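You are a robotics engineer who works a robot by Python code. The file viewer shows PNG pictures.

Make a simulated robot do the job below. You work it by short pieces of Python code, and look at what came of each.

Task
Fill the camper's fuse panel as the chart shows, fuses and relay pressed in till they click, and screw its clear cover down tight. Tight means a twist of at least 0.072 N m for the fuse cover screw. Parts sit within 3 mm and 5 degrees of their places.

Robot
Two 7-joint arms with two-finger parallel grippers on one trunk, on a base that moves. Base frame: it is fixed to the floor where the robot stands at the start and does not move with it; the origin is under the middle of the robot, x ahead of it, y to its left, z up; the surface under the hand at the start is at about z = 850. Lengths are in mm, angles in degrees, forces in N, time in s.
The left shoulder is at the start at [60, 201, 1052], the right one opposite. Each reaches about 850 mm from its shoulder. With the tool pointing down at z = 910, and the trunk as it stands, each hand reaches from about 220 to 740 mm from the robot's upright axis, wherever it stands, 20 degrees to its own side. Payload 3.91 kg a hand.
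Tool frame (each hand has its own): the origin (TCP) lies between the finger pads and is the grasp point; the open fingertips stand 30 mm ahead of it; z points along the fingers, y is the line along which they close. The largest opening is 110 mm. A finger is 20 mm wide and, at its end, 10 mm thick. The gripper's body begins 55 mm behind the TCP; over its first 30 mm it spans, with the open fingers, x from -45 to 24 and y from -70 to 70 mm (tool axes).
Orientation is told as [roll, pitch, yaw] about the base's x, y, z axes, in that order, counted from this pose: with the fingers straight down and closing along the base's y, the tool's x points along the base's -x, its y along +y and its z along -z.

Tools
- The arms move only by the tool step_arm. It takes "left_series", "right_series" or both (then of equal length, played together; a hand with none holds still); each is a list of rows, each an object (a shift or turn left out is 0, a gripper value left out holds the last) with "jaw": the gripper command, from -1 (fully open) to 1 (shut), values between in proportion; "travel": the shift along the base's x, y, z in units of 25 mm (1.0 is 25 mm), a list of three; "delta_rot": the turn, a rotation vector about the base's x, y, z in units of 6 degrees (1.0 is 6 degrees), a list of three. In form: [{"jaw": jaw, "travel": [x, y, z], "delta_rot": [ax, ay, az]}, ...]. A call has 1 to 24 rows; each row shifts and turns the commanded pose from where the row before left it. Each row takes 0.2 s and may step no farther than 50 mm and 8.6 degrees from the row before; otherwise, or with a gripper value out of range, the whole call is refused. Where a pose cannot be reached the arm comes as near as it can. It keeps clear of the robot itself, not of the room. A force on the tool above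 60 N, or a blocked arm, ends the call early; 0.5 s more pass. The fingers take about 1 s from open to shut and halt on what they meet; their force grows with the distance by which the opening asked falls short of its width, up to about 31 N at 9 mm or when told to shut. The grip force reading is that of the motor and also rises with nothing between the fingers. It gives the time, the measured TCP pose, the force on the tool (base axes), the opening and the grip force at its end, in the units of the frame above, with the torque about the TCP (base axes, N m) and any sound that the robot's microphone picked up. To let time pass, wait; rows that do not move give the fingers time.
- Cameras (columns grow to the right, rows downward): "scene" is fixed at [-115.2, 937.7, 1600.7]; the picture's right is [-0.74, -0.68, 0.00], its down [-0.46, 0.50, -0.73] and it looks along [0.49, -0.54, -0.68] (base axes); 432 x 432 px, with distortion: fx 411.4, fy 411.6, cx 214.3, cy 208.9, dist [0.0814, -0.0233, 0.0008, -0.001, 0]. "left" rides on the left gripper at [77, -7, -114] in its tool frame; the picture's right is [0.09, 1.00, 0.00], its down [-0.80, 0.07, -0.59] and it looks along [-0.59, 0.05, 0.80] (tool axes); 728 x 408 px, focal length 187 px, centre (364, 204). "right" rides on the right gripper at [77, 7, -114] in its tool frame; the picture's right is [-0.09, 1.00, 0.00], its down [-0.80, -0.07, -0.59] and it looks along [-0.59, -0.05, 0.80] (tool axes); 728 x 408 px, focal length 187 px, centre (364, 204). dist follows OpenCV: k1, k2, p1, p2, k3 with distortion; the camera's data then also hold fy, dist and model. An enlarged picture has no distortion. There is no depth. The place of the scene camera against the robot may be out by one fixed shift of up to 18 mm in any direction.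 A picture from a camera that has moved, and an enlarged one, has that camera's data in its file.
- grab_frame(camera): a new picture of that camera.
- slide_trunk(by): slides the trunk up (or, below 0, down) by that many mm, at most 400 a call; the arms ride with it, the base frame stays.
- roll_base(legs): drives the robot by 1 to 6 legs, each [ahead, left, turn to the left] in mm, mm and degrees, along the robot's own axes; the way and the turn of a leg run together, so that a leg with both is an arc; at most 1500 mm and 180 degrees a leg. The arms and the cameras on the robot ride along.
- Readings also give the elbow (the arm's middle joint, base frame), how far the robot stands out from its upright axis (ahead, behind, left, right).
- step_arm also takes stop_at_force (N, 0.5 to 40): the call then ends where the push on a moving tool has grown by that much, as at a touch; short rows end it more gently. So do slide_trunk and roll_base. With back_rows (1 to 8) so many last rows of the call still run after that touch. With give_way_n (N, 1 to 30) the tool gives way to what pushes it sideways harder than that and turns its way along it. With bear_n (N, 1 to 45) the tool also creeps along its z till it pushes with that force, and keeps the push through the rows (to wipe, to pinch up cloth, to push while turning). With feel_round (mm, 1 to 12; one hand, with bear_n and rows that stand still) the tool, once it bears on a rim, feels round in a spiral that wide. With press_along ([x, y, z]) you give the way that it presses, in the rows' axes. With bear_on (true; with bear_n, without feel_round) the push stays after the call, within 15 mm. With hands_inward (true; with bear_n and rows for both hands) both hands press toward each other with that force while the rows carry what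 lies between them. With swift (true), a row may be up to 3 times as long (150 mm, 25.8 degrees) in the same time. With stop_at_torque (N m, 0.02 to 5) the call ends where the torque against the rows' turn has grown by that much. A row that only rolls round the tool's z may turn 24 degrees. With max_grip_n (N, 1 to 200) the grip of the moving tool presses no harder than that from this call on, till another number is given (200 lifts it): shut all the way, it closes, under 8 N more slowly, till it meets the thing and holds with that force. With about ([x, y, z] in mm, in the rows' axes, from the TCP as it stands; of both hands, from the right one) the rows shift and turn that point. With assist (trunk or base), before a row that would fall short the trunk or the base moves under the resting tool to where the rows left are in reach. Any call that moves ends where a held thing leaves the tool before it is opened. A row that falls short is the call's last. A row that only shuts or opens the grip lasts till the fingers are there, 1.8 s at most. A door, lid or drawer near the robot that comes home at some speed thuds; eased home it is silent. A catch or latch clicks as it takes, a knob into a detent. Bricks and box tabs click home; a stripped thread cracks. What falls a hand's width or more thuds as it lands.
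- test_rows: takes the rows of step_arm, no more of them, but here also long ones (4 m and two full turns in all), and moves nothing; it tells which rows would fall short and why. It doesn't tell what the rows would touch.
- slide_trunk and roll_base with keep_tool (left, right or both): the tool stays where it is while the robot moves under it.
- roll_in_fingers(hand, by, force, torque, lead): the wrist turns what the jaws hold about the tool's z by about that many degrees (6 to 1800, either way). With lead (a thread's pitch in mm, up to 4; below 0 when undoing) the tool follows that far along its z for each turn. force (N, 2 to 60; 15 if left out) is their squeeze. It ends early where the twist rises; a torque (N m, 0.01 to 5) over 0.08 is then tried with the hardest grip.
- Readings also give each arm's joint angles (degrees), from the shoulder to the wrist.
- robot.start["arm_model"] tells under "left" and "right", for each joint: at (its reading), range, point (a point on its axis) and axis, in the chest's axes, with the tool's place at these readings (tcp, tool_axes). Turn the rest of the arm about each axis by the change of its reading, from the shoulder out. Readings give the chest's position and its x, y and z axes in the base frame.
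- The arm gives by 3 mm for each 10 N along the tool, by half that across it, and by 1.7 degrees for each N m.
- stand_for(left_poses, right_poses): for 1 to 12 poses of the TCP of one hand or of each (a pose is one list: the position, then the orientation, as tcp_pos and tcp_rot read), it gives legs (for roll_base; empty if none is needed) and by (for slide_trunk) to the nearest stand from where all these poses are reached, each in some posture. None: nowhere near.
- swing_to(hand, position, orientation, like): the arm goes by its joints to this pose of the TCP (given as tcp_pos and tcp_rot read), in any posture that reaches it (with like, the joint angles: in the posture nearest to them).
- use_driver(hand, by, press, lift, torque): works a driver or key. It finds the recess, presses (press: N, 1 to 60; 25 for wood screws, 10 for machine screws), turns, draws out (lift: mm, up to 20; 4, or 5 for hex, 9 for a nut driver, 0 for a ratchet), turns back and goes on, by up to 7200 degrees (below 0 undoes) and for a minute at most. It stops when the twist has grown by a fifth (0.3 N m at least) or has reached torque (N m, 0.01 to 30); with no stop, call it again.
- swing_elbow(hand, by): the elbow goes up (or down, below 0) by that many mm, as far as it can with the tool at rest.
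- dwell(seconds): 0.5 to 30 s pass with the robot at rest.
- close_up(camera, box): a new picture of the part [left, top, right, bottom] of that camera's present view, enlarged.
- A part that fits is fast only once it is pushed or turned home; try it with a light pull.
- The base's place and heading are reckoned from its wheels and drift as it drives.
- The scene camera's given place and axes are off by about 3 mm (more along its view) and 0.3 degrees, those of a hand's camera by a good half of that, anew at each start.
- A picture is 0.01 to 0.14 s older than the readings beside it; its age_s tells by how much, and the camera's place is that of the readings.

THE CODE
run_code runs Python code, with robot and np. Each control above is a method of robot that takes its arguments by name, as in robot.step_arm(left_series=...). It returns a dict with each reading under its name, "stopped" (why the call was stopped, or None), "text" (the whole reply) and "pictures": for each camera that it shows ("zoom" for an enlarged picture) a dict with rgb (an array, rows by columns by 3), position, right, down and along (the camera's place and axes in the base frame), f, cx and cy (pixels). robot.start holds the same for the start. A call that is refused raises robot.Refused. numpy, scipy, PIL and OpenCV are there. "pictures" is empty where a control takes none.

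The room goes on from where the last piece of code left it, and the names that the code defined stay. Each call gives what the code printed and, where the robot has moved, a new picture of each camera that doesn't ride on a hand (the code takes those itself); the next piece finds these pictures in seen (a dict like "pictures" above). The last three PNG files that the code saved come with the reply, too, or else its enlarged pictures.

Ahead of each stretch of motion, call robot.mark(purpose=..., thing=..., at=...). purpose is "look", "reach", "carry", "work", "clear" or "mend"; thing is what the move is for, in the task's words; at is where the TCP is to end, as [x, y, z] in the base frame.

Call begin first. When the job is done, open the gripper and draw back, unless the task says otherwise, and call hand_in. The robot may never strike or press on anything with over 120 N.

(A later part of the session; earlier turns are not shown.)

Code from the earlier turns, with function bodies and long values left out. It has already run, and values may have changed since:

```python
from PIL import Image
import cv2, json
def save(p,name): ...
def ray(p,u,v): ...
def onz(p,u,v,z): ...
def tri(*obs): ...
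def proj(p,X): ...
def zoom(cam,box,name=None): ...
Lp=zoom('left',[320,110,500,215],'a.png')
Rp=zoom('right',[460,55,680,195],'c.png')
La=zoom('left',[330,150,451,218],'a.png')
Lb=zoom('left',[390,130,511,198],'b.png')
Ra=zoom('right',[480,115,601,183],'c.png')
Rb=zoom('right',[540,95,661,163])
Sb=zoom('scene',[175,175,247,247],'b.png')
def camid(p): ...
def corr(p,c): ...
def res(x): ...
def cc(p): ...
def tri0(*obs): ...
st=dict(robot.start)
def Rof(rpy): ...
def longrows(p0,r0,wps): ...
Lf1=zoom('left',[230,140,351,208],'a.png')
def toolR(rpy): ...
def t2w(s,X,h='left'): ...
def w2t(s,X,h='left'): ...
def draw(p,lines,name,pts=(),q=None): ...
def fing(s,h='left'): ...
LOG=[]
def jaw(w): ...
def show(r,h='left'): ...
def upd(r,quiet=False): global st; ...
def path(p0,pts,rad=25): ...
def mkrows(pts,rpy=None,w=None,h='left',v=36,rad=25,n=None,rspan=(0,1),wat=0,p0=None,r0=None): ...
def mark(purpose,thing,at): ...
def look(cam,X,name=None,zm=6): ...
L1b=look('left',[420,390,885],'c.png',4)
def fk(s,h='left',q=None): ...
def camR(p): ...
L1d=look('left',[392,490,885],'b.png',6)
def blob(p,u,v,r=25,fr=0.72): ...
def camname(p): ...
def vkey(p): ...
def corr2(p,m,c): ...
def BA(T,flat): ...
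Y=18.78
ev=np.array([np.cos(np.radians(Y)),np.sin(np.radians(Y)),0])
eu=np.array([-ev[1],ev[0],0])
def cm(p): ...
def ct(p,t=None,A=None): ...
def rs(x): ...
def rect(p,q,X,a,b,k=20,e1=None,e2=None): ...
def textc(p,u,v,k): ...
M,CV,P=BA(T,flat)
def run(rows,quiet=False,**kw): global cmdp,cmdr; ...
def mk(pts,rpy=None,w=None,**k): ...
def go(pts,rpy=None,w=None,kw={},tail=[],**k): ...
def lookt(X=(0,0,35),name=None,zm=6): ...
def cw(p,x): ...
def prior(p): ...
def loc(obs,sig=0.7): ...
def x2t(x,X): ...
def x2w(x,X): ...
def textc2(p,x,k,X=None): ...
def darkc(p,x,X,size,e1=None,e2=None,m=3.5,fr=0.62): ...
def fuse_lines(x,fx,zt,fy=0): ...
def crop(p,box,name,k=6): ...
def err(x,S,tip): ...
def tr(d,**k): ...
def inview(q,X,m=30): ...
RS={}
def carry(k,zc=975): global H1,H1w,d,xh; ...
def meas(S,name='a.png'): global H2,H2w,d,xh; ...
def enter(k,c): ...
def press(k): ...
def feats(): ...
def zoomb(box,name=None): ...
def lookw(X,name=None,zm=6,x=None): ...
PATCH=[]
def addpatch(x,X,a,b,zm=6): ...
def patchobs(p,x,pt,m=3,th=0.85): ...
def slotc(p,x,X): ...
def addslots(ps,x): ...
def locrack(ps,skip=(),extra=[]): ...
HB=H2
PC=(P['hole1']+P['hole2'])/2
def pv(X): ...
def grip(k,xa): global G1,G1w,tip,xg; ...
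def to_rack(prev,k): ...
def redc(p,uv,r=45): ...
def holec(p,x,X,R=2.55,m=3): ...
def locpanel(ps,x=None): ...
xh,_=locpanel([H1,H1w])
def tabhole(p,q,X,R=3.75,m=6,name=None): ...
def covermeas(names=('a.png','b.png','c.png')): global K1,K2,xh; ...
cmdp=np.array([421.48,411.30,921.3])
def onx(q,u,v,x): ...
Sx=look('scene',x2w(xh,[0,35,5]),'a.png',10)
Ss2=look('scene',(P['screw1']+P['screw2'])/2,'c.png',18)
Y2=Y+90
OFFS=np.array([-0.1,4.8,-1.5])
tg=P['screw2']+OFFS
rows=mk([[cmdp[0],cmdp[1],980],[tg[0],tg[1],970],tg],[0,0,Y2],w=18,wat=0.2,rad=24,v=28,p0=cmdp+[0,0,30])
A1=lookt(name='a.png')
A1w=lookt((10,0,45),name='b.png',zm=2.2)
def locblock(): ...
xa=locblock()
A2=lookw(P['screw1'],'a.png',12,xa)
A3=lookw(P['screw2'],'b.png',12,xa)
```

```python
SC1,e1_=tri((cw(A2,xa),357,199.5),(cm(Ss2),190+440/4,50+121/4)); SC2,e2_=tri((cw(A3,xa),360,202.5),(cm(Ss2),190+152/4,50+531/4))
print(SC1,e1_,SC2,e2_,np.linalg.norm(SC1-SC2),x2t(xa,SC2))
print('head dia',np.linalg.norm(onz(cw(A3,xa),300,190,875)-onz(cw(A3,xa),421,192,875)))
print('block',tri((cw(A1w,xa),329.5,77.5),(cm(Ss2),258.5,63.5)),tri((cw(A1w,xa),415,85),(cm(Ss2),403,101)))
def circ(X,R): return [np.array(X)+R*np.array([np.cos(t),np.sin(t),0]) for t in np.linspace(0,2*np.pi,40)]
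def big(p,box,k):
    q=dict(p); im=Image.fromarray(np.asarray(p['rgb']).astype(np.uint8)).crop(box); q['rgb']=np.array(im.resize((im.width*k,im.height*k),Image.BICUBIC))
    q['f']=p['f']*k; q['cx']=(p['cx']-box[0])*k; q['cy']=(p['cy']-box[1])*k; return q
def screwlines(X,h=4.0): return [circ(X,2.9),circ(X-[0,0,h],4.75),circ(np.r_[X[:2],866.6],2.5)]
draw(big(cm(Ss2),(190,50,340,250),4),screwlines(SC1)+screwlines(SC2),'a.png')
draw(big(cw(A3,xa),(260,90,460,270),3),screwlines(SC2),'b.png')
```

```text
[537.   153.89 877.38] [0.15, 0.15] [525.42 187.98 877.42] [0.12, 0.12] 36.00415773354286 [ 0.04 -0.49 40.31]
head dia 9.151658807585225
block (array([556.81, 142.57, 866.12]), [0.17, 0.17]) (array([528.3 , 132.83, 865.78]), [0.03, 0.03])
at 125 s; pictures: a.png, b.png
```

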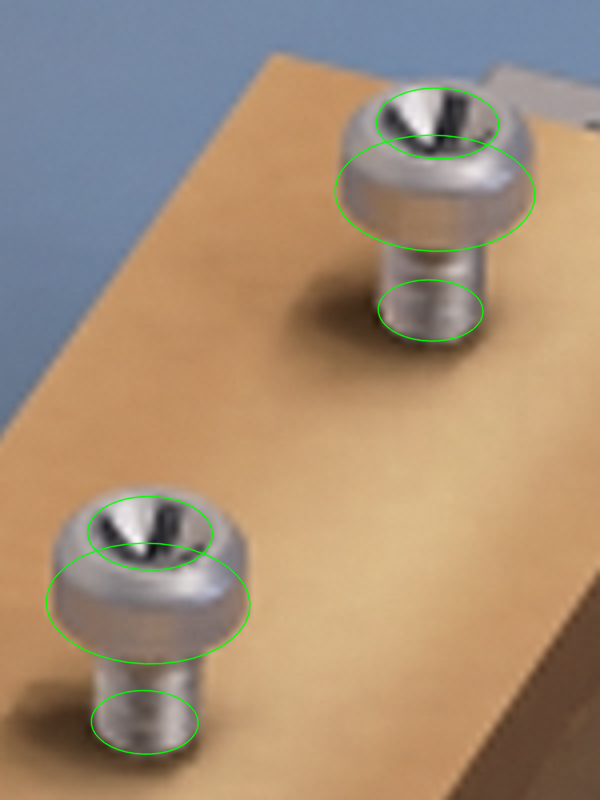

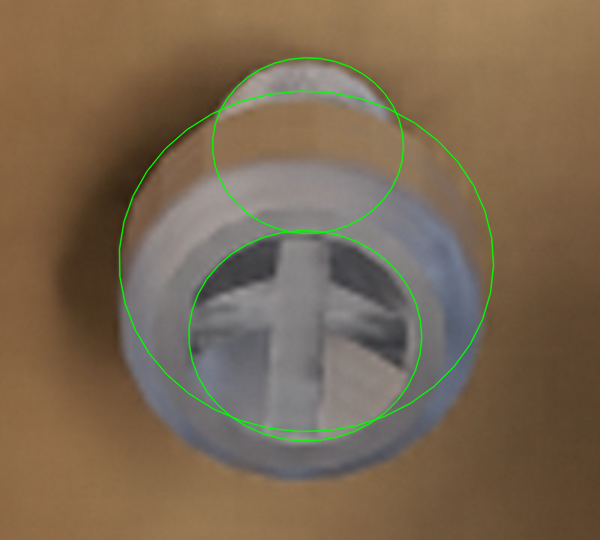

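```python
SC2=x2w(xa,[0.04,-0.65,40.31]); SC1=SC2-36*eu
go([np.r_[SC2[:2],901.4]+[0.05,4.9,-1.2]],None,n=3)
def ringc(p,x,X):
    q=cw(p,x); im,W=rect(p,q,X,6,6,k=30); return im
G1=lookt((0,0,25),zm=12); xg=locblock(); print('off',cmdp-xg[:3],x2t(xg,SC2))
draw(cw(G1,xg),screwlines(SC2),'a.png')
```

```text
t 126.4 pos [523.4, 190.2, 899.9] rot [0.0, -0.1, 108.5] F [0.2, 0.3, -0.2] M [0.01, 0.01, 0.01] w 17.8 g 0.0 stop None
   > left joints allow a turn about the tool's z of: [320.0, -100.0]
loc [525.03 188.85 900.85  -0.1   -0.05 108.51] n 3 rms px 0.09 prior [525.11 192.18 900.85  -0.1   -0.05 108.49]
loc [525.11 188.77 900.92  -0.1   -0.06 108.53] n 4 rms px 0.15 prior [525.11 192.18 900.85  -0.1   -0.05 108.49]
off [ 0.52  4.17 -0.72] [ 0.87 -0.17 23.49]
at 126 s; pictures: scene, a.png
```

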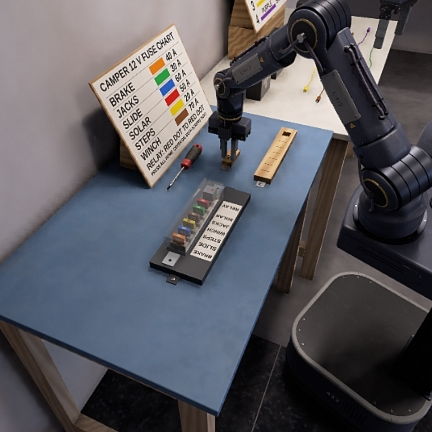

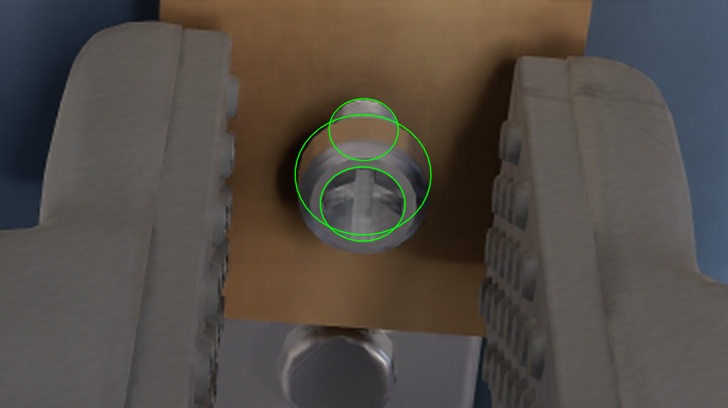

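```python
run([tr(-0.7*eu+0.05*ev),{'jaw':1.0}])
G1=lookt((0,0,25),zm=12); xg=locblock(); print('off',cmdp-xg[:3],x2t(xg,SC2))
draw(cw(G1,xg),screwlines(SC2),'a.png'); save(G1,'b.png')
```

```text
t 127.2 pos [524.9, 190.2, 900.7] rot [0.0, -0.1, 108.5] F [-0.1, -0.5, -0.2] M [-0.02, 0.01, 0.01] w 7.8 g 31.1 stop None
   > left joints allow a turn about the tool's z of: [320.0, -100.0]
loc [525.25 187.94 901.28  -0.02   0.03 108.53] n 3 rms px 0.52 prior [525.31 191.47 900.56  -0.03  -0.04 108.59]
loc [525.27 188.04 901.25  -0.02  -0.05 108.61] n 4 rms px 0.16 prior [525.31 191.47 900.56  -0.03  -0.04 108.59]
off [ 0.63  4.24 -1.05] [ 0.13 -0.28 23.83]
at 127 s; pictures: scene, a.png, b.png
```

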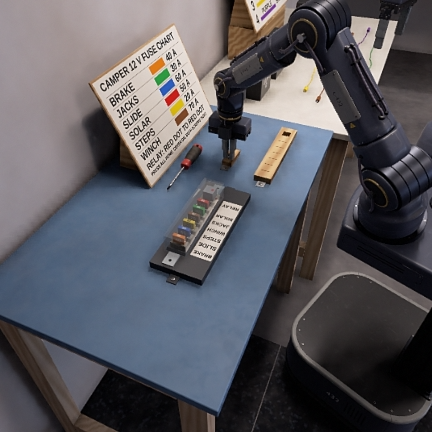

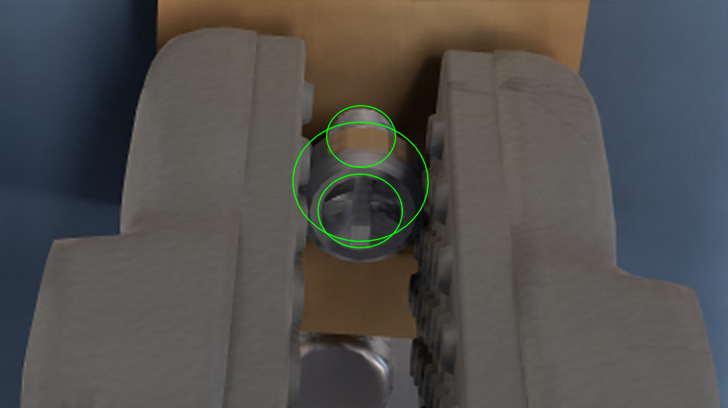

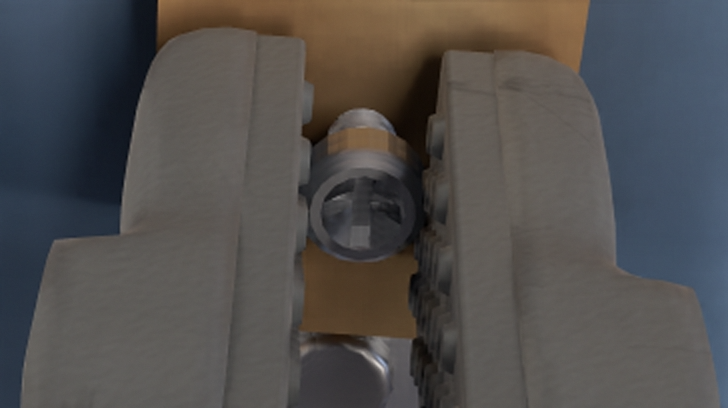

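```python
mark('carry','fuse cover screw to the tab at the relay end',[P['hole1'][0],P['hole1'][1]+4.4,912])
run([tr([0,0,5])]*5,stop_at_force=8)
G2=lookt((0,0,25),name='a.png',zm=12); xg2=locblock()
S7=look('scene',x2w(xg2,[0,0,35]),None,24); q=cm(S7)
save(S7,'b.png')
draw(q,[circ(x2w(xg2,[0.1,-0.1,27.8+L_]),2.5) for L_ in(0,12,16,20)],'c.png')
```

```text
t 128.7 pos [523.7, 190.1, 925.0] rot [0.0, -0.1, 108.5] F [0.1, -0.1, 0.4] M [0.0, -0.01, -0.03] w 7.8 g 30.6 stop None
   > left joints allow a turn about the tool's z of: [320.0, -100.0]
loc [525.75 187.4  925.85  -0.06  -0.04 108.57] n 3 rms px 0.14 prior [525.81 190.25 925.96  -0.06  -0.05 108.55]
loc [525.72 187.39 925.84  -0.06  -0.05 108.57] n 4 rms px 0.15 prior [525.81 190.25 925.96  -0.06  -0.05 108.55]
at 129 s; pictures: scene, a.png, b.png, c.png
```

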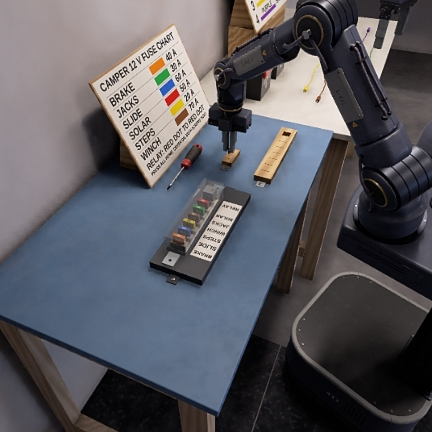

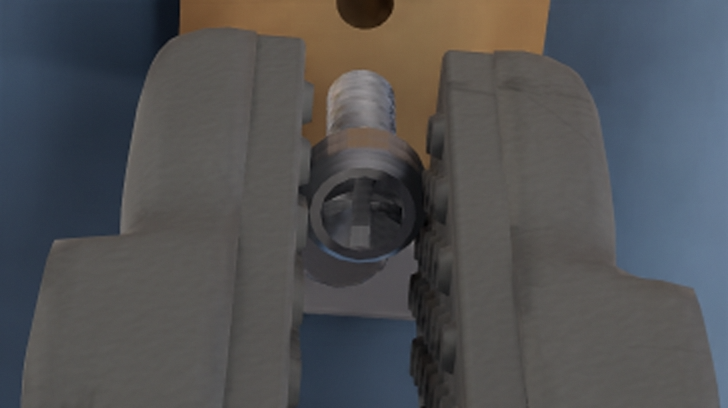

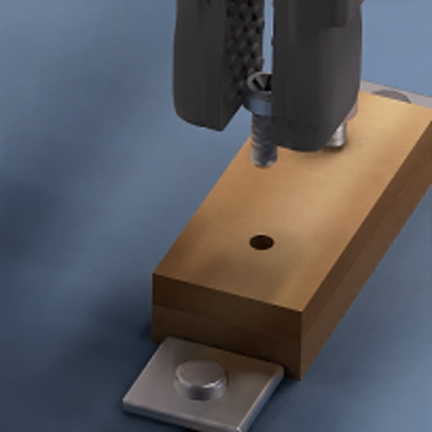

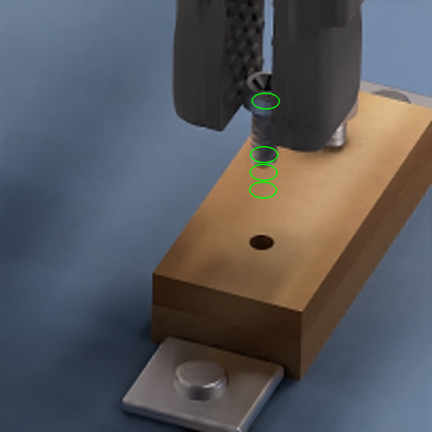

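```python
print(onx(ct(G2),361,69,2.6),onx(ct(G2),361,69,2.0))
tg=P['hole1']+[0.2,4.5,0]; tg[2]=919.5
go([cmdp+[0,0,14],[tg[0],tg[1],940],tg],[0,0,Y2+45],rad=14,v=22,rspan=(0,0.85))
H1=lookt((0,0,35),name='a.png',zm=10); H1w=lookt((0,0,35),name='b.png',zm=2.5); print(prior(H1),st['left_joint angles'])
look('scene',P['hole1']+[0,0,15],'c.png',12);
```

```text
[ 2.6  -0.48 40.51] [ 2.   -0.44 41.73]
t 131.1 pos [451.8, 317.9, 918.8] rot [0.1, -0.2, 153.7] F [-0.4, -0.3, -0.1] M [-0.01, 0.02, 0.01] w 7.8 g 30.9 stop None
   > left joints allow a turn about the tool's z of: [350.0, -80.0]
[450.61 321.79 918.87   0.11  -0.17 153.69] [-12.5, 30.7, -33.3, 100.9, -4.0, 47.2, 140.1]
at 131 s; pictures: scene, a.png, b.png, c.png
```

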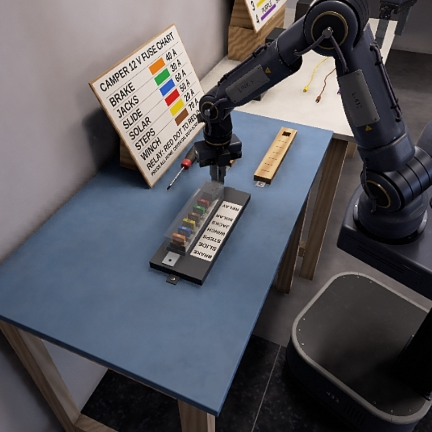

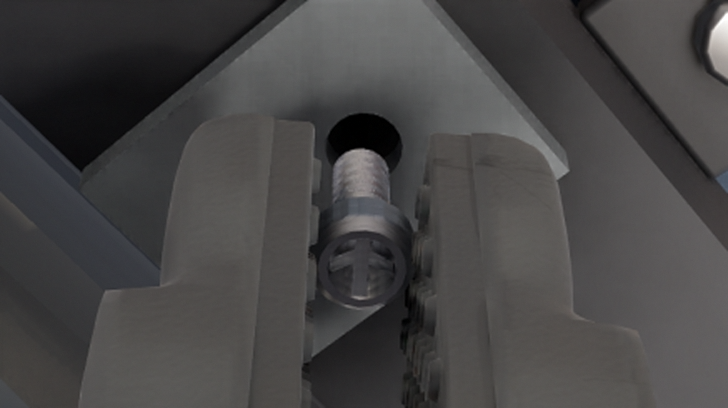

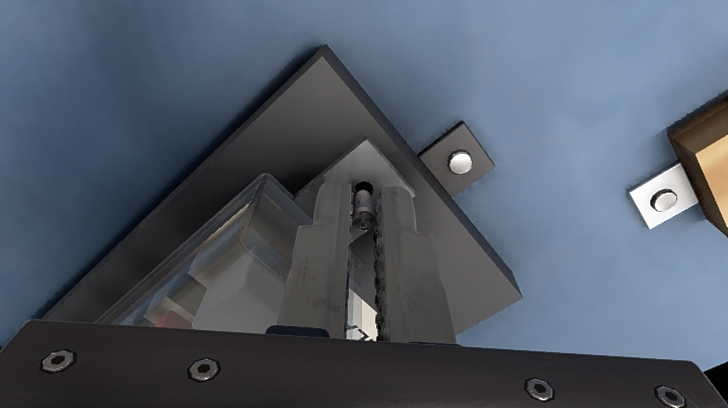

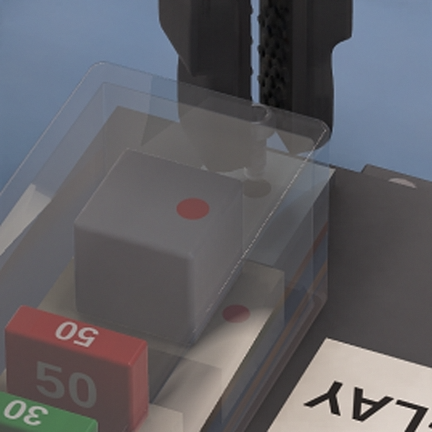

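```python
PK={}
for k,ob in dict(c1=[(La,95,344),(Ra,30,400),(Sb,189,38.5),(L1b,114,276.5)],c2=[(Lp,44,190.5),(Rp,105,231),(Ra,11,116),(Lf1,585.5,117)],c3=[(Lb,523,310),(Rb,583,219),(L1d,637,289)]).items():
    X,e=tri(*[(cm(p),u,v) for p,u,v in ob]); PK[k]=X; print(k,X,e,pv(X))
x0=prior(H1)
ps=[lookw(X,zm=12,x=x0) for X in (PK['c1'],PK['c2'],P['bolt1'],P['rbolt'])]
Image.fromarray(np.vstack([np.hstack([p['rgb'][54:354,214:514] for p in ps[i:i+2]]) for i in(0,2)]).astype(np.uint8)).save('a.png')
print(pv(P['bolt1']),pv(P['bolt2']))
im=(np.clip(H1['rgb'][90:200,310:420].astype(float)*4,0,255)).astype(np.uint8); Image.fromarray(im).resize((660,660),Image.BICUBIC).save('b.png')
```

```text
c1 [497.96 312.94 870.9 ] [0.14, 0.19, 0.31, 0.08] [  42.37 -154.63    0.2 ]
c2 [375.57 271.19 869.29] [0.73, 0.51, 0.63, 0.39] [ -86.94 -154.76   -1.41]
c3 [398.58 606.32 870.65] [0.14, 0.12, 0.26] [ 42.73 155.13  -0.05]
[ -21.79 -167.04  -13.9 ] [-22.   166.99 -13.9 ]
at 131 s; pictures: a.png, b.png
```

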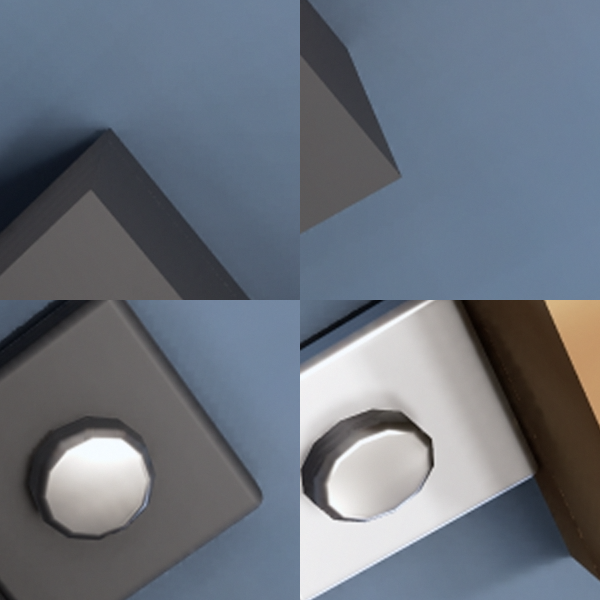

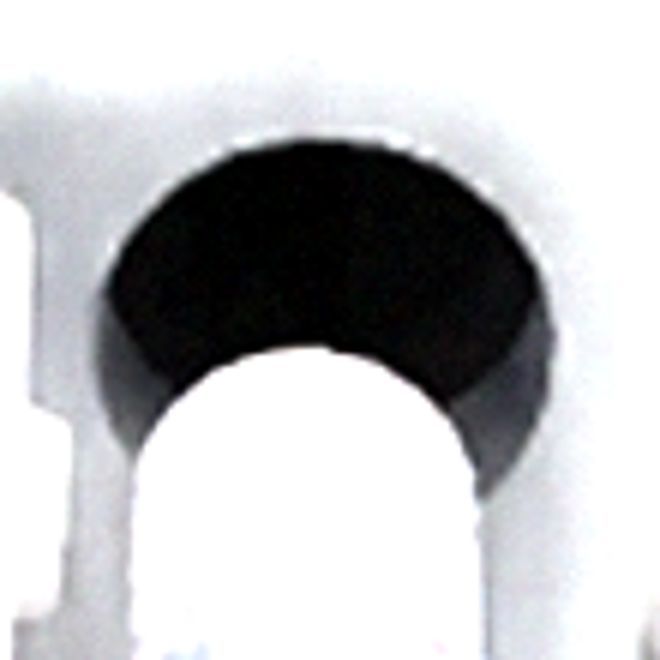

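```python
def pw(v,u,z=0): return PC+v*ev+u*eu+[0,0,z]
PK=dict(c1=pw(42.8,-154.85),c2=pw(-86.95,-154.85),c3=pw(42.8,154.9),c4=pw(-86.95,154.9))
xh=loc([(ps[0],214+91,54+189.5,PK['c1']),(ps[1],214+101.5,54+177,PK['c2']),(ps[2],214+95,54+185,P['bolt1']),(ps[3],214+76,54+176,P['rbolt'])],sig=2)
stip=np.array([0.05,-0.35,41.8])
d=err(xh,P['hole1'],stip); print('off',cmdp-xh[:3],x2t(xh,P['hole1']))
TH=onz(cw(H1,xh),310+325/6,90+347/6,874.7); print('tab hole',pv(TH)-pv(P['hole1']))
q=big(cw(H1,xh),(310,90,420,200),6); q['rgb']=np.clip(q['rgb']*2.5,0,255)
draw(q,[circ(TH,3.5),circ(P['hole1'],2.55)],'a.png')
```

```text
loc [452.2  317.   920.25   0.19  -0.12 153.73] n 4 rms px 2.23 prior [450.61 321.79 918.87   0.11  -0.17 153.69]
to go  v -0.42  u -0.02  z -7.75
off [-0.14  4.55 -0.75] [-0.22 -0.06 49.56]
tab hole [ 0.28 -0.33  4.  ]
at 131 s; pictures: a.png
```

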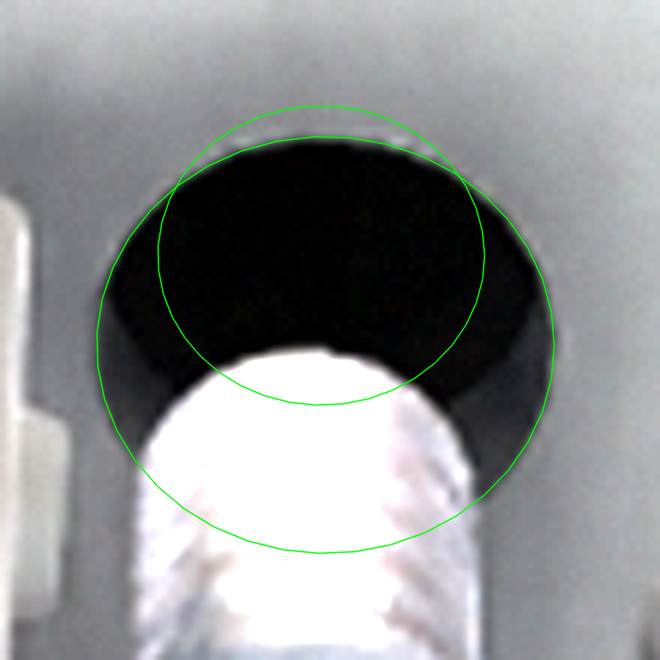

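```python
def mkpatches(x,Xs,a=4):
    out=[]
    for X in Xs:
        p=lookw(X,None,6,x); im,W=rect(p,cw(p,x),X,a,a,k=6); out.append((np.array(X,float),a,a,im.astype(np.float32).mean(2)))
    return out
def locp(PT,x=None):
    x=prior(lookt())-[0,3,0,0,0,0] if x is None else x
    ps=[lookw(pt[0],None,6,x) for pt in PT]
    for m in(6,2):
        o=[a for a in (patchobs(p,x,pt,m,0.8) for p,pt in zip(ps,PT)) if a]
        x=loc(o,sig=0.5)
    return x
PT1=mkpatches(xh,[PK['c1'],PK['c2']],3)+mkpatches(xh,[P['bolt1'],P['rbolt']],5.5)
run([tr([d[0]*0.7,d[1]*0.7,-2]),tr([0,0,-2.5]),tr([0,0,-2])]+[tr([0,0,-1.0])]*8,stop_at_force=3)
xh=locp(PT1); d=err(xh,P['hole1'],stip); H2=lookt((0,0,25),name='a.png',zm=12); look('scene',P['hole1']+[0,0,10],'b.png',16);
```

```text
t 134.0 pos [450.2, 318.6, 906.9] rot [0.1, -0.2, 153.6] F [-1.6, 2.4, -1.3] M [0.05, 0.0, 0.01] w 7.8 g 30.9 stop stopped in row 11 (left hand): the force on the tool changed by as much as was asked; the commanded pose now lies on the row's line, as far along as the tool got
   > left joints allow a turn about the tool's z of: [350.0, -80.0]
   > stopped in row 11 (left hand): the force on the tool changed by as much as was asked; the commanded pose now lies on the row's line, as far along as the tool got
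loc [451.77 316.89 906.71   0.09  -0.15 153.72] n 4 rms px 0.13 prior [450.04 321.53 906.4    0.07  -0.18 153.62]
loc [451.75 316.9  906.67   0.11  -0.14 153.72] n 4 rms px 0.13 prior [450.04 321.53 906.4    0.07  -0.18 153.62]
to go  v -0.00  u -0.13  z 5.83
at 134 s; pictures: scene, a.png, b.png
```

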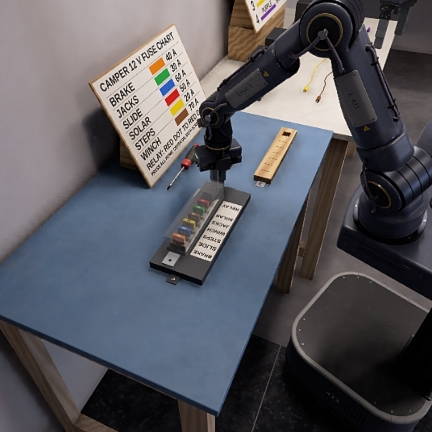

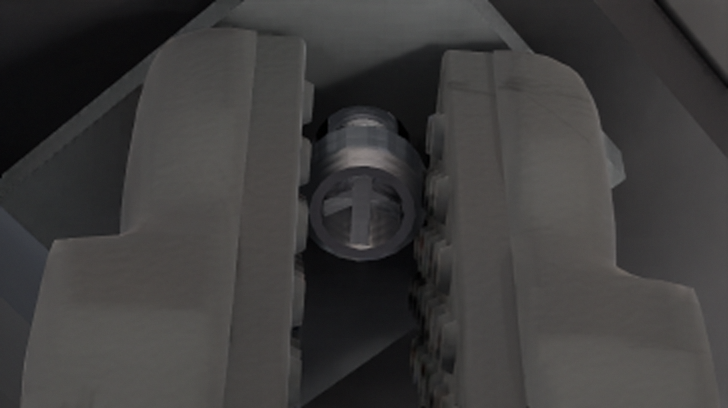

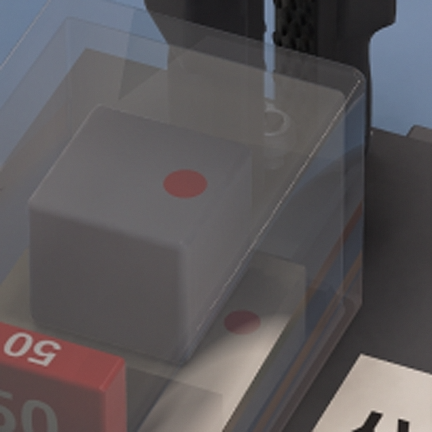

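```python
cmdp=np.array([451.79,321.45,905.7]); cmdr=np.array([0.1,-0.14,153.7])
mark('work','turn the fuse cover screw in',cmdp)
def rot(deg,dz=0,dxy=(0,0),step=23.5,ease=True):
    n=int(np.ceil(abs(deg)/step+(1 if ease else 0))); w=np.ones(n)
    if ease: w[0]=w[-1]=0.5
    w/=w.sum()
    return [dict(tr([dxy[0]*a,dxy[1]*a,dz*a]),delta_rot=[0,0,float(deg*a/6)]) for a in w]
def run2(rows,quiet=False,**kw):
    global cmdp,cmdr
    p0=cmdp.copy(); r=run(rows,quiet,**kw)
    if r['stopped']:
        import re
        m=re.search(r'row (\d+)',r['stopped']); k=int(m.group(1)) if m else len(rows)
        tv=np.array([x_.get('travel',[0,0,0]) for x_ in rows],float)*25
        cmdp=p0+tv[:k-1].sum(0)+0.5*tv[k-1]
    return r
run2(rot(-270,-0.6,(-0.15,0.2)),stop_at_torque=0.12)
H2=lookt((0,0,25),name='a.png',zm=12); H2w=lookt((0,0,35),name='b.png',zm=2.5); print(prior(H2),cmdp,st['left_joint angles']); look('scene',P['hole1']+[0,0,20],'c.png',10);
```

```text
t 136.9 pos [450.0, 318.7, 906.4] rot [0.0, 0.2, -116.6] F [1.8, 0.3, -0.4] M [-0.02, -0.05, 0.02] w 7.8 g 31.2 stop None
   > left joints allow a turn about the tool's z of: [80.0, -350.0]
[ 448.99  318.36  905.36    0.03    0.22 -116.59] [451.64 321.65 905.1 ] [31.8, 30.5, 24.8, 101.9, -41.3, 53.7, -100.8]
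at 137 s; pictures: scene, a.png, b.png, c.png
```

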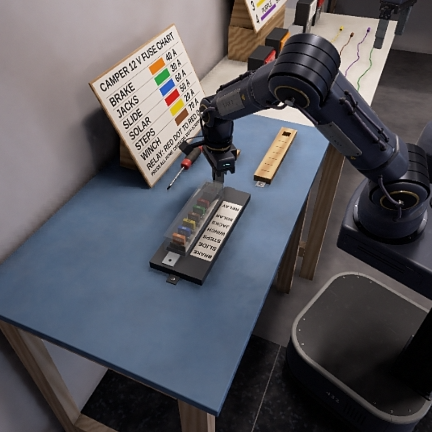

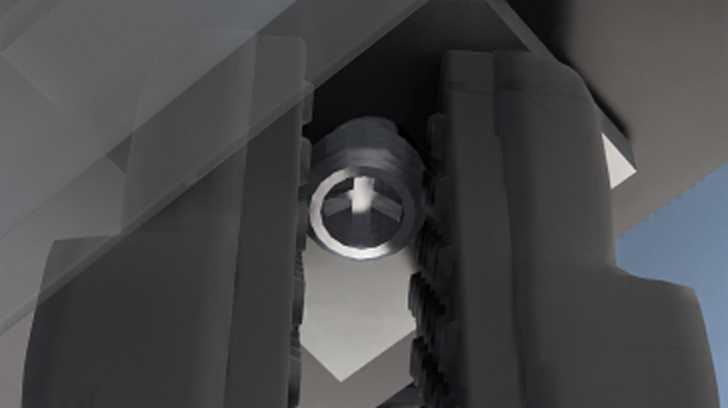

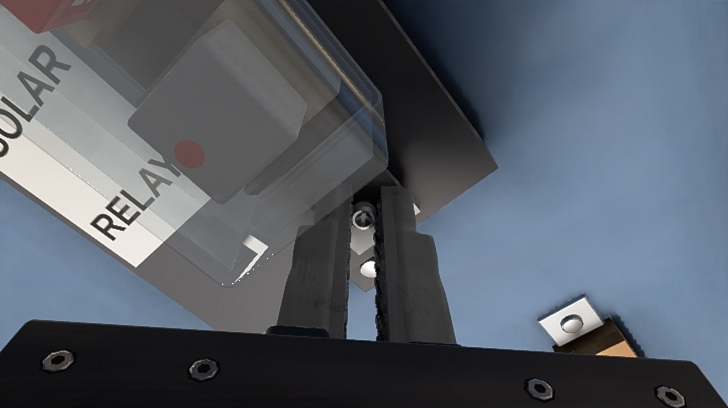

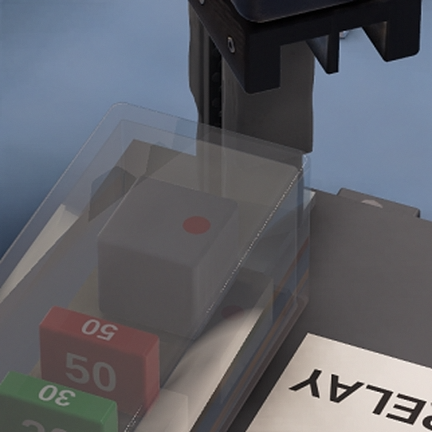

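```python
def back(deg,tg,lift=20,w=13):
    rows=rot(deg); n=len(rows); dz=np.zeros(n); dz[:4]=np.array([.2,.35,.3,.15])*lift; dn=tg[2]-cmdp[2]-lift; dz[-4:]=np.array([.2,.35,.3,.15])*dn
    dxy=(np.array(tg[:2])-cmdp[:2])/n
    for r_,z in zip(rows,dz): r_['travel']=[float(dxy[0]/25),float(dxy[1]/25),float(z/25)]
    return run2([{'jaw':jaw(w)}]+rows)
back(270,[451.8,321.5,905.3])
def headmeas(PT,hole,zs,name='a.png'):
    global xh,H2
    xh=locp(PT); H2=lookt((0,0,25),zm=12); print('axis in tool',x2t(xh,np.r_[hole[:2],878]),'tips over tab %.2f'%(xh[2]-30-874.7),'off',cmdp-xh[:3])
    q=big(cw(H2,xh),(264,80,464,300),3); q['rgb']=np.clip(255*(q['rgb']/255.)**0.6,0,255)
    draw(q,[circ(np.r_[hole[:2],z],2.9) for z in zs],name)
headmeas(PT1,P['hole1'],[882.3]); print(st['left_joint angles'])
```

```text
Traceback (most recent call last):
  File "code76", line 7, in <module>
    back(270,[451.8,321.5,905.3])
    ~~~~^^^^^^^^^^^^^^^^^^^^^^^^^
  File "code76", line 6, in back
    return run2([{'jaw':jaw(w)}]+rows)
  File "code75", line 11, in run2
    p0=cmdp.copy(); r=run(rows,quiet,**kw)
                      ~~~^^^^^^^^^^^^^^^^^
  File "code21", line 6, in run
    r=upd(robot.step_arm(left_series=rows,**kw),quiet)
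          ~~~~~~~~~~~~~~^^^^^^^^^^^^^^^^^^^^^^^
Refused: row 2 steps farther than a row can; nothing moved
at 137 s; pictures: scene
```

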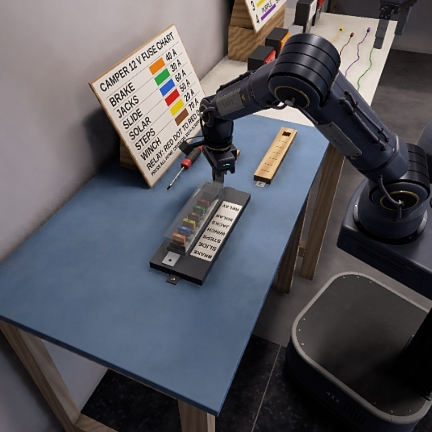

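```python
def back(deg,tg,lift=20,w=13):
    dn=tg[2]-cmdp[2]-lift; dxy=(np.array(tg[:2])-cmdp[:2])/3
    up=[dict(tr([*dxy,lift*a]),delta_rot=[0,0,8/6]) for a in(.3,.4,.3)]
    down=[dict(tr([0,0,dn*a]),delta_rot=[0,0,b/6]) for a,b in((.4,8),(.4,8),(.2,4))]
    return run2([{'jaw':jaw(w)}]+up+rot(deg-44,ease=False)+down)
back(270,[451.8,321.5,905.3])
def headmeas(PT,hole,zs,name='a.png'):
    global xh,H2
    xh=locp(PT); H2=lookt((0,0,25),zm=12); print('axis in tool',x2t(xh,np.r_[hole[:2],878]),'tips over tab %.2f'%(xh[2]-30-874.7),'off',cmdp-xh[:3])
    q=big(cw(H2,xh),(264,80,464,300),3); q['rgb']=np.clip(255*(q['rgb']/255.)**0.6,0,255)
    draw(q,[circ(np.r_[hole[:2],z],2.9) for z in zs],name)
headmeas(PT1,P['hole1'],[882.3]); print(st['left_joint angles'])
```

```text
t 141.1 pos [450.5, 319.3, 906.6] rot [0.0, -0.1, 153.8] F [0.2, -0.6, -0.2] M [0.0, 0.01, -0.04] w 12.8 g 0.1 stop None
   > left joints allow a turn about the tool's z of: [350.0, -80.0]
loc [451.78 316.65 905.95   0.08  -0.03 153.9 ] n 4 rms px 0.14 prior [451.38 320.14 904.99   0.03  -0.05 153.84]
loc [451.76 316.65 905.93   0.08  -0.03 153.9 ] n 4 rms px 0.14 prior [451.38 320.14 904.99   0.03  -0.05 153.84]
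axis in tool [-0.07 -0.45 27.93] tips over tab 1.23 off [ 0.04  4.85 -0.63]
[-9.3, 31.5, -29.8, 101.6, -6.0, 44.9, 141.9]
at 141 s; pictures: scene, a.png
```

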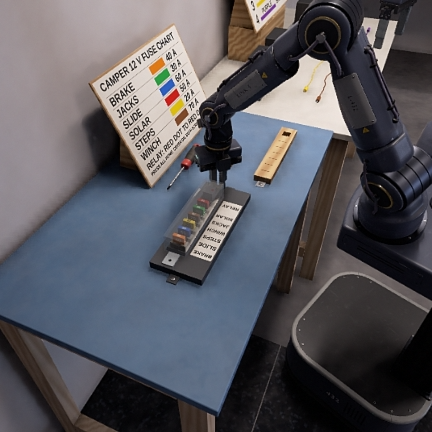

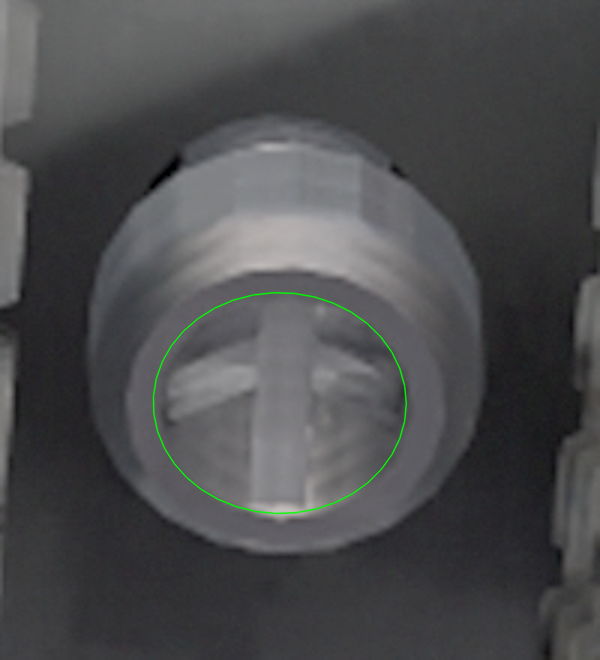

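```python
def headtemplate(p,x,uv,hole):
    q=cw(p,x); X=axisz(q,uv,hole); im,W=rect(p,q,onz(q,*uv,X),4,4,k=15); return im.astype(np.float32).mean(2)
def axisz(q,uv,hole):
    o,dd=ray(q,*uv); t=((hole[:2]-o[:2])@dd[:2])/(dd[:2]@dd[:2]); return (o+t*dd)[2]
def headz(p,x,hole,z):
    q=cw(p,x); X=np.r_[hole[:2],z]; im,W=rect(p,q,X,6,6,k=15); c=cv2.matchTemplate(im.astype(np.float32).mean(2),HT,cv2.TM_CCOEFF_NORMED)
    i,j=np.unravel_index(np.argmax(c),c.shape); uv=proj(q,X+(i/15-2)*ev+(j/15-2)*eu); zz=axisz(q,uv,hole); print('head top %.2f gap %.2f match %.2f'%(zz,zz-878.7,c[i,j])); return zz
uv=(264+285/3,80+411/3); print(axisz(cw(H2,xh),uv,P['hole1'])); HT=headtemplate(H2,xh,uv,P['hole1'])
def stroke(deg=270,tq=0.09,dz=-0.6):
    r=run2([{'jaw':1.0}],quiet=True); print('grip',r['left_grip_width'],r['left_wrist_force'],r['left_moment'])
    assert 6.5<r['left_grip_width']<9.5
    return run2(rot(-deg,dz),stop_at_torque=tq)
r=stroke()
if not r['stopped']:
    back(270,[451.85,321.6,905.3]); headmeas(PT1,P['hole1'],[882.1]); zh=headz(H2,xh,P['hole1'],882.1)
```

```text
882.6247756554084
grip 8.1 [-0.1, 1.3, 0.2] [0.01, -0.05, 0.01]
t 145.0 pos [450.6, 318.9, 904.6] rot [0.0, 0.2, -116.8] F [2.0, 2.8, 0.1] M [0.02, -0.06, 0.0] w 8.1 g 30.4 stop None
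   > left joints allow a turn about the tool's z of: [80.0, -350.0]
t 149.2 pos [449.5, 318.7, 904.1] rot [0.0, 0.1, 153.6] F [1.0, 0.0, 0.3] M [0.01, 0.0, -0.04] w 13.2 g 0.1 stop None
   > left joints allow a turn about the tool's z of: [350.0, -80.0]
loc [451.15 316.   905.26   0.02   0.08 153.69] n 4 rms px 0.1 prior [450.09 320.21 904.26  -0.03   0.06 153.67]
loc [451.15 316.   905.28   0.02   0.08 153.69] n 4 rms px 0.08 prior [450.09 320.21 904.26  -0.03   0.06 153.67]
axis in tool [ 0.14 -1.27 27.28] tips over tab 0.58 off [0.7  5.6  0.02]
head top 881.95 gap 3.25 match 0.98
at 149 s; pictures: scene, a.png
```

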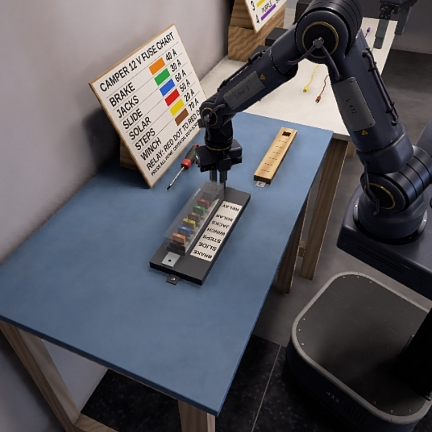

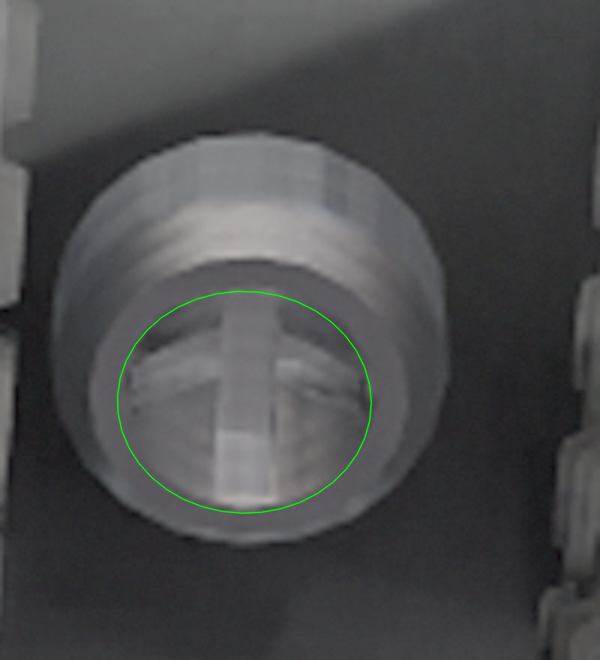

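```python
import io,contextlib
def quietly(f,*a,**k):
    with contextlib.redirect_stdout(io.StringIO()): return f(*a,**k)
def stroke(PT,hole,deg=270,tq=0.09,step=23.5):
    r=run2([{'jaw':1.0}],quiet=True); x=quietly(locp,PT); h=x[2]-30-874.7
    print('grip',r['left_grip_width'],r['left_wrist_force'],r['left_moment'],'axis',x2t(x,np.r_[hole[:2],878]),'tips %.2f'%h)
    assert 6.5<r['left_grip_width']<9.5
    return run2(rot(-deg,-0.8*deg/360,step=step),stop_at_torque=tq)
for i in range(3):
    r=stroke(PT1,P['hole1'])
    if r['stopped']: break
    back(270,[451.85,321.6,905.6]); headmeas(PT1,P['hole1'],[zh-0.6]); zh=headz(H2,xh,P['hole1'],zh-0.6)
    if st['stopped'] or np.abs(x2t(xh,np.r_[P['hole1'][:2],878])[:2]).max()>1.6: break
```

```text
grip 8.2 [1.8, 1.2, 1.7] [0.03, -0.06, -0.02] axis [-0.48 -0.24 27.67] tips 0.97
t 153.1 pos [451.0, 320.2, 904.0] rot [-0.1, 0.1, -116.7] F [2.0, 2.5, 2.1] M [0.07, -0.06, 0.01] w 8.2 g 31.1 stop None
   > left joints allow a turn about the tool's z of: [80.0, -350.0]
t 157.9 pos [451.3, 318.4, 903.6] rot [-0.3, 0.1, 153.9] F [0.6, 0.6, 2.1] M [0.0, -0.01, 0.04] w 13.0 g 0.1 stop None
   > left joints allow a turn about the tool's z of: [360.0, -80.0]
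loc [451.04 316.63 905.26  -0.26   0.13 153.93] n 4 rms px 0.11 prior [450.03 320.5  903.77  -0.31   0.11 153.9 ]
loc [451.03 316.64 905.22  -0.26   0.15 153.93] n 4 rms px 0.11 prior [450.03 320.5  903.77  -0.31   0.11 153.9 ]
axis in tool [ 0.51 -0.61 27.23] tips over tab 0.52 off [0.82 4.96 0.38]
head top 881.36 gap 2.66 match 0.98
grip 8.0 [-0.4, 1.2, 1.8] [0.04, 0.04, 0.04] axis [ 0.4  -0.22 27.15] tips 0.45
t 161.7 pos [451.2, 319.4, 903.5] rot [0.0, 0.1, -116.5] F [1.3, 0.4, 2.3] M [0.0, 0.02, 0.01] w 8.0 g 31.3 stop None
   > left joints allow a turn about the tool's z of: [90.0, -350.0]
t 166.0 pos [451.1, 317.9, 902.8] rot [-0.1, 0.0, 153.8] F [0.6, -0.9, 0.7] M [-0.03, -0.01, 0.02] w 13.2 g 0.1 stop None
   > left joints allow a turn about the tool's z of: [360.0, -80.0]
loc [451.63 316.05 905.12  -0.08   0.01 153.91] n 4 rms px 0.14 prior [450.2  319.05 903.86  -0.1    0.   153.88]
loc [451.62 316.07 905.07  -0.06   0.03 153.91] n 4 rms px 0.1 prior [450.2  319.05 903.86  -0.1    0.   153.88]
axis in tool [-0.22 -0.96 27.07] tips over tab 0.37 off [0.23 5.53 0.53]
head top 880.69 gap 1.99 match 0.98
grip 7.9 [2.5, 1.9, 2.6] [0.04, -0.04, 0.03] axis [-0.04 -0.22 27.25] tips 0.55
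t 169.4 pos [450.8, 319.7, 904.6] rot [0.0, 0.0, -11.4] F [-0.3, 0.9, -0.1] M [0.1, -0.01, 0.02] w 7.8 g 31.5 stop stopped in row 9 (left hand): the torque grew by the amount asked; the commanded pose is now the measured one
   > left joints allow a turn about the tool's z of: [190.0, -250.0]
   > stopped in row 9 (left hand): the torque grew by the amount asked; the commanded pose is now the measured one
at 169 s; pictures: scene, a.png
```

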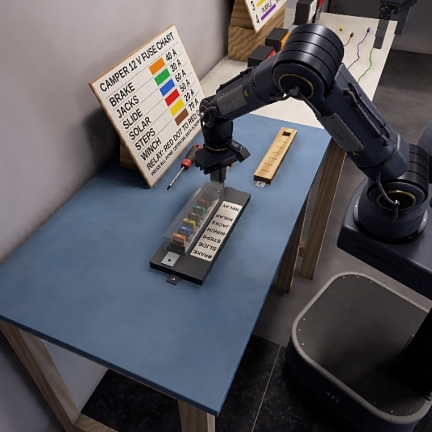

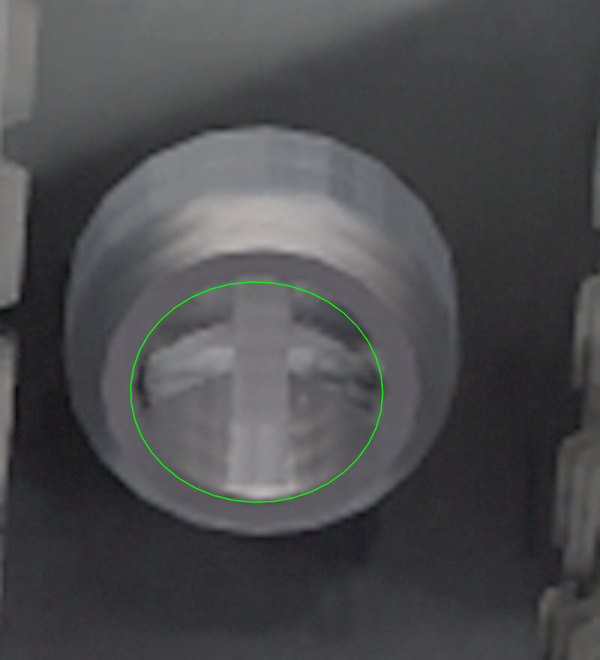

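```python
H3=lookt((0,0,25),name='a.png',zm=8); H3w=lookt((0,0,35),name='b.png',zm=3)
look('scene',P['hole1']+[0,0,25],'c.png',10)
p=look('scene',P['hole2'],None,8); a=tabhole(p,cm(p),P['hole2']+[0,0,4]); print('far tab',pv(a[0])-pv(P['hole2']))
print(prior(H3),[l['chest position'] for l in LOG[-14:]])
```

```text
far tab [1.22 0.34 4.  ]
[450.53 320.06 904.32   0.07   0.1  -11.38] [[1.2, -0.1, 1051.8], [1.6, 0.6, 1053.5], [1.2, -0.2, 1050.7], [1.2, -0.1, 1050.7], [1.3, 0.3, 1051.2], [1.2, -0.2, 1050.9], [1.2, -0.2, 1050.9], [1.3, 0.4, 1052.8], [1.1, 0.0, 1053.0], [1.0, 0.2, 1052.9], [1.1, 1.2, 1051.5], [1.2, -1.0, 1052.7], [1.2, -0.9, 1052.7], [1.1, -0.8, 1052.5]]
at 169 s; pictures: a.png, b.png, c.png
```

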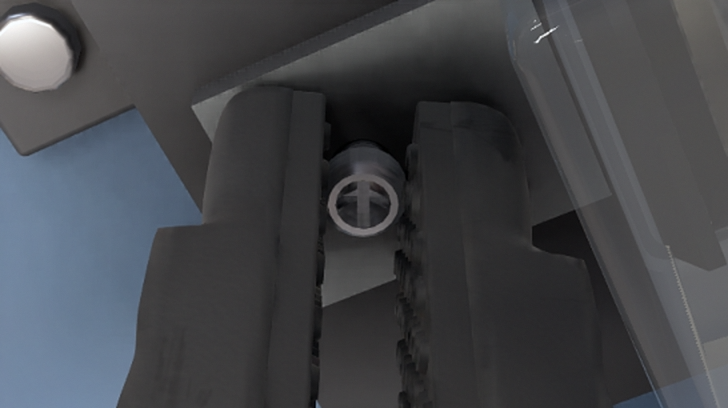

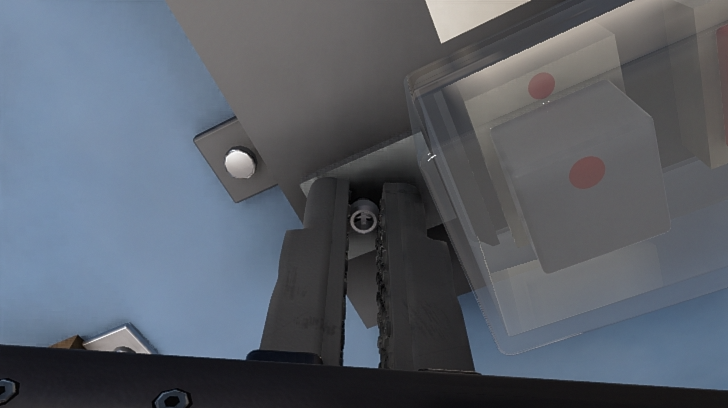

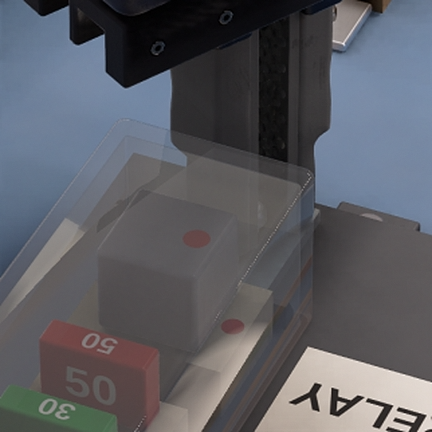

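```python
x0=prior(H3)+[1,-3,0.5,0,0,0]
pp=[lookw(PATCH[i][0],zm=6,x=x0) for i in (0,1)]
o=[a for a in (patchobs(p,x0,pt,4,0.6) for p in pp for pt in PATCH) if a]; print(len(o))
pc=lookw(PK['c2'],'a.png',12,x0)
x=loc(o+[(H3,33,52,P['bolt1'])]); print(proj(cw(pc,x),PK['c2']))
q=cw(H3,x)
print('tab corners',[pv(onz(q,*uv,874.7))-pv(P['hole1']) for uv in[(192,106),(611,197)]],pv(onz(cw(H3w,x),367,329,874.7))-pv(P['hole1']))
print('head',axisz(q,(363,205),P['hole1']))
```

```text
2
loc [452.01 317.1  904.79   0.1    0.1  -11.26] n 3 rms px 0.47 prior [450.53 320.06 904.32   0.07   0.1  -11.38]
[361.02 190.56]
tab corners [array([-15.24, -12.33,   4.  ]), array([13.17, 23.19,  4.  ])] [ 39.9  -17.52   4.  ]
head 880.120415473342
at 169 s; pictures: a.png
```

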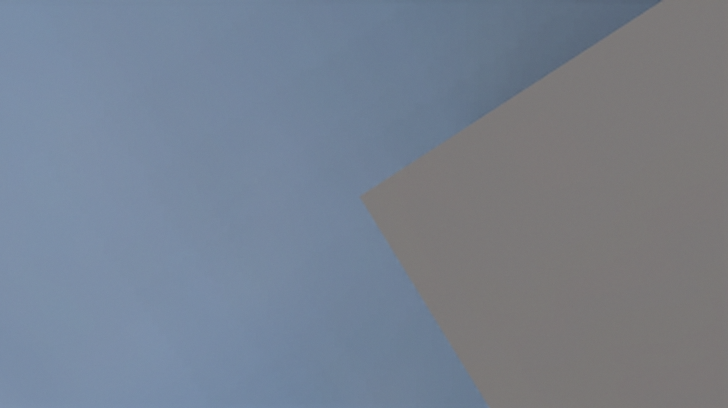

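```python
cmdp=x[:3]+[0.2,4.5,-1.0]; cmdr=np.array([0.05,0.05,-11.35])
mark('clear','fuse cover screw',cmdp+[0,0,25]); run2([{'jaw':jaw(12.3)}])
tg=SC1+[0.5,4.4,0]; tg[2]=915
mark('reach','second fuse cover screw',[tg[0],tg[1],902])
p1=cmdp+[0,0,22]
rows=mk([p1+[0,0,18],[tg[0],tg[1],945],tg],[0,0,Y2],w=18,wat=0.3,rad=18,v=25,p0=p1,rspan=(0,0.97))
run2([dict(tr([0,0,8]),delta_rot=[0,0,0]),tr([0,0,14])]+rows)
A1=lookt((0,0,38),zm=12); xa=locblock(); print('off',cmdp-xa[:3],x2t(xa,SC1)); draw(cw(A1,xa),screwlines(SC1),'a.png')
look('scene',PC+[0,0,20],'b.png',3.5); look('right',P['hole1']+[0,0,5],'c.png',12);
```

```text
t 170.2 pos [451.0, 319.1, 904.8] rot [0.0, 0.1, -11.4] F [0.3, -0.1, -0.6] M [0.01, -0.03, -0.03] w 12.2 g 0.1 stop None
   > left_mean force: [0.04, 0.67, -0.14]
   > right_mean force: [0.07, 0.1, 0.08]
   > left joints allow a turn about the tool's z of: [190.0, -250.0]
t 174.4 pos [537.6, 155.2, 916.7] rot [0.2, 0.0, 108.5] F [-0.1, 0.4, -0.8] M [0.02, -0.01, -0.02] w 17.9 g 0.0 stop None
   > left joints allow a turn about the tool's z of: [330.0, -100.0]
loc [537.54 154.09 916.93   0.2   -0.01 108.55] n 5 rms px 0.2 prior [537.75 157.06 916.07   0.19   0.01 108.51]
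loc [537.56 154.1  916.93   0.2   -0.01 108.56] n 6 rms px 0.18 prior [537.75 157.06 916.07   0.19   0.01 108.51]
off [ 0.1   4.25 -1.93] [ 0.03  0.29 39.51]
at 174 s; pictures: scene, a.png, b.png, c.png
```

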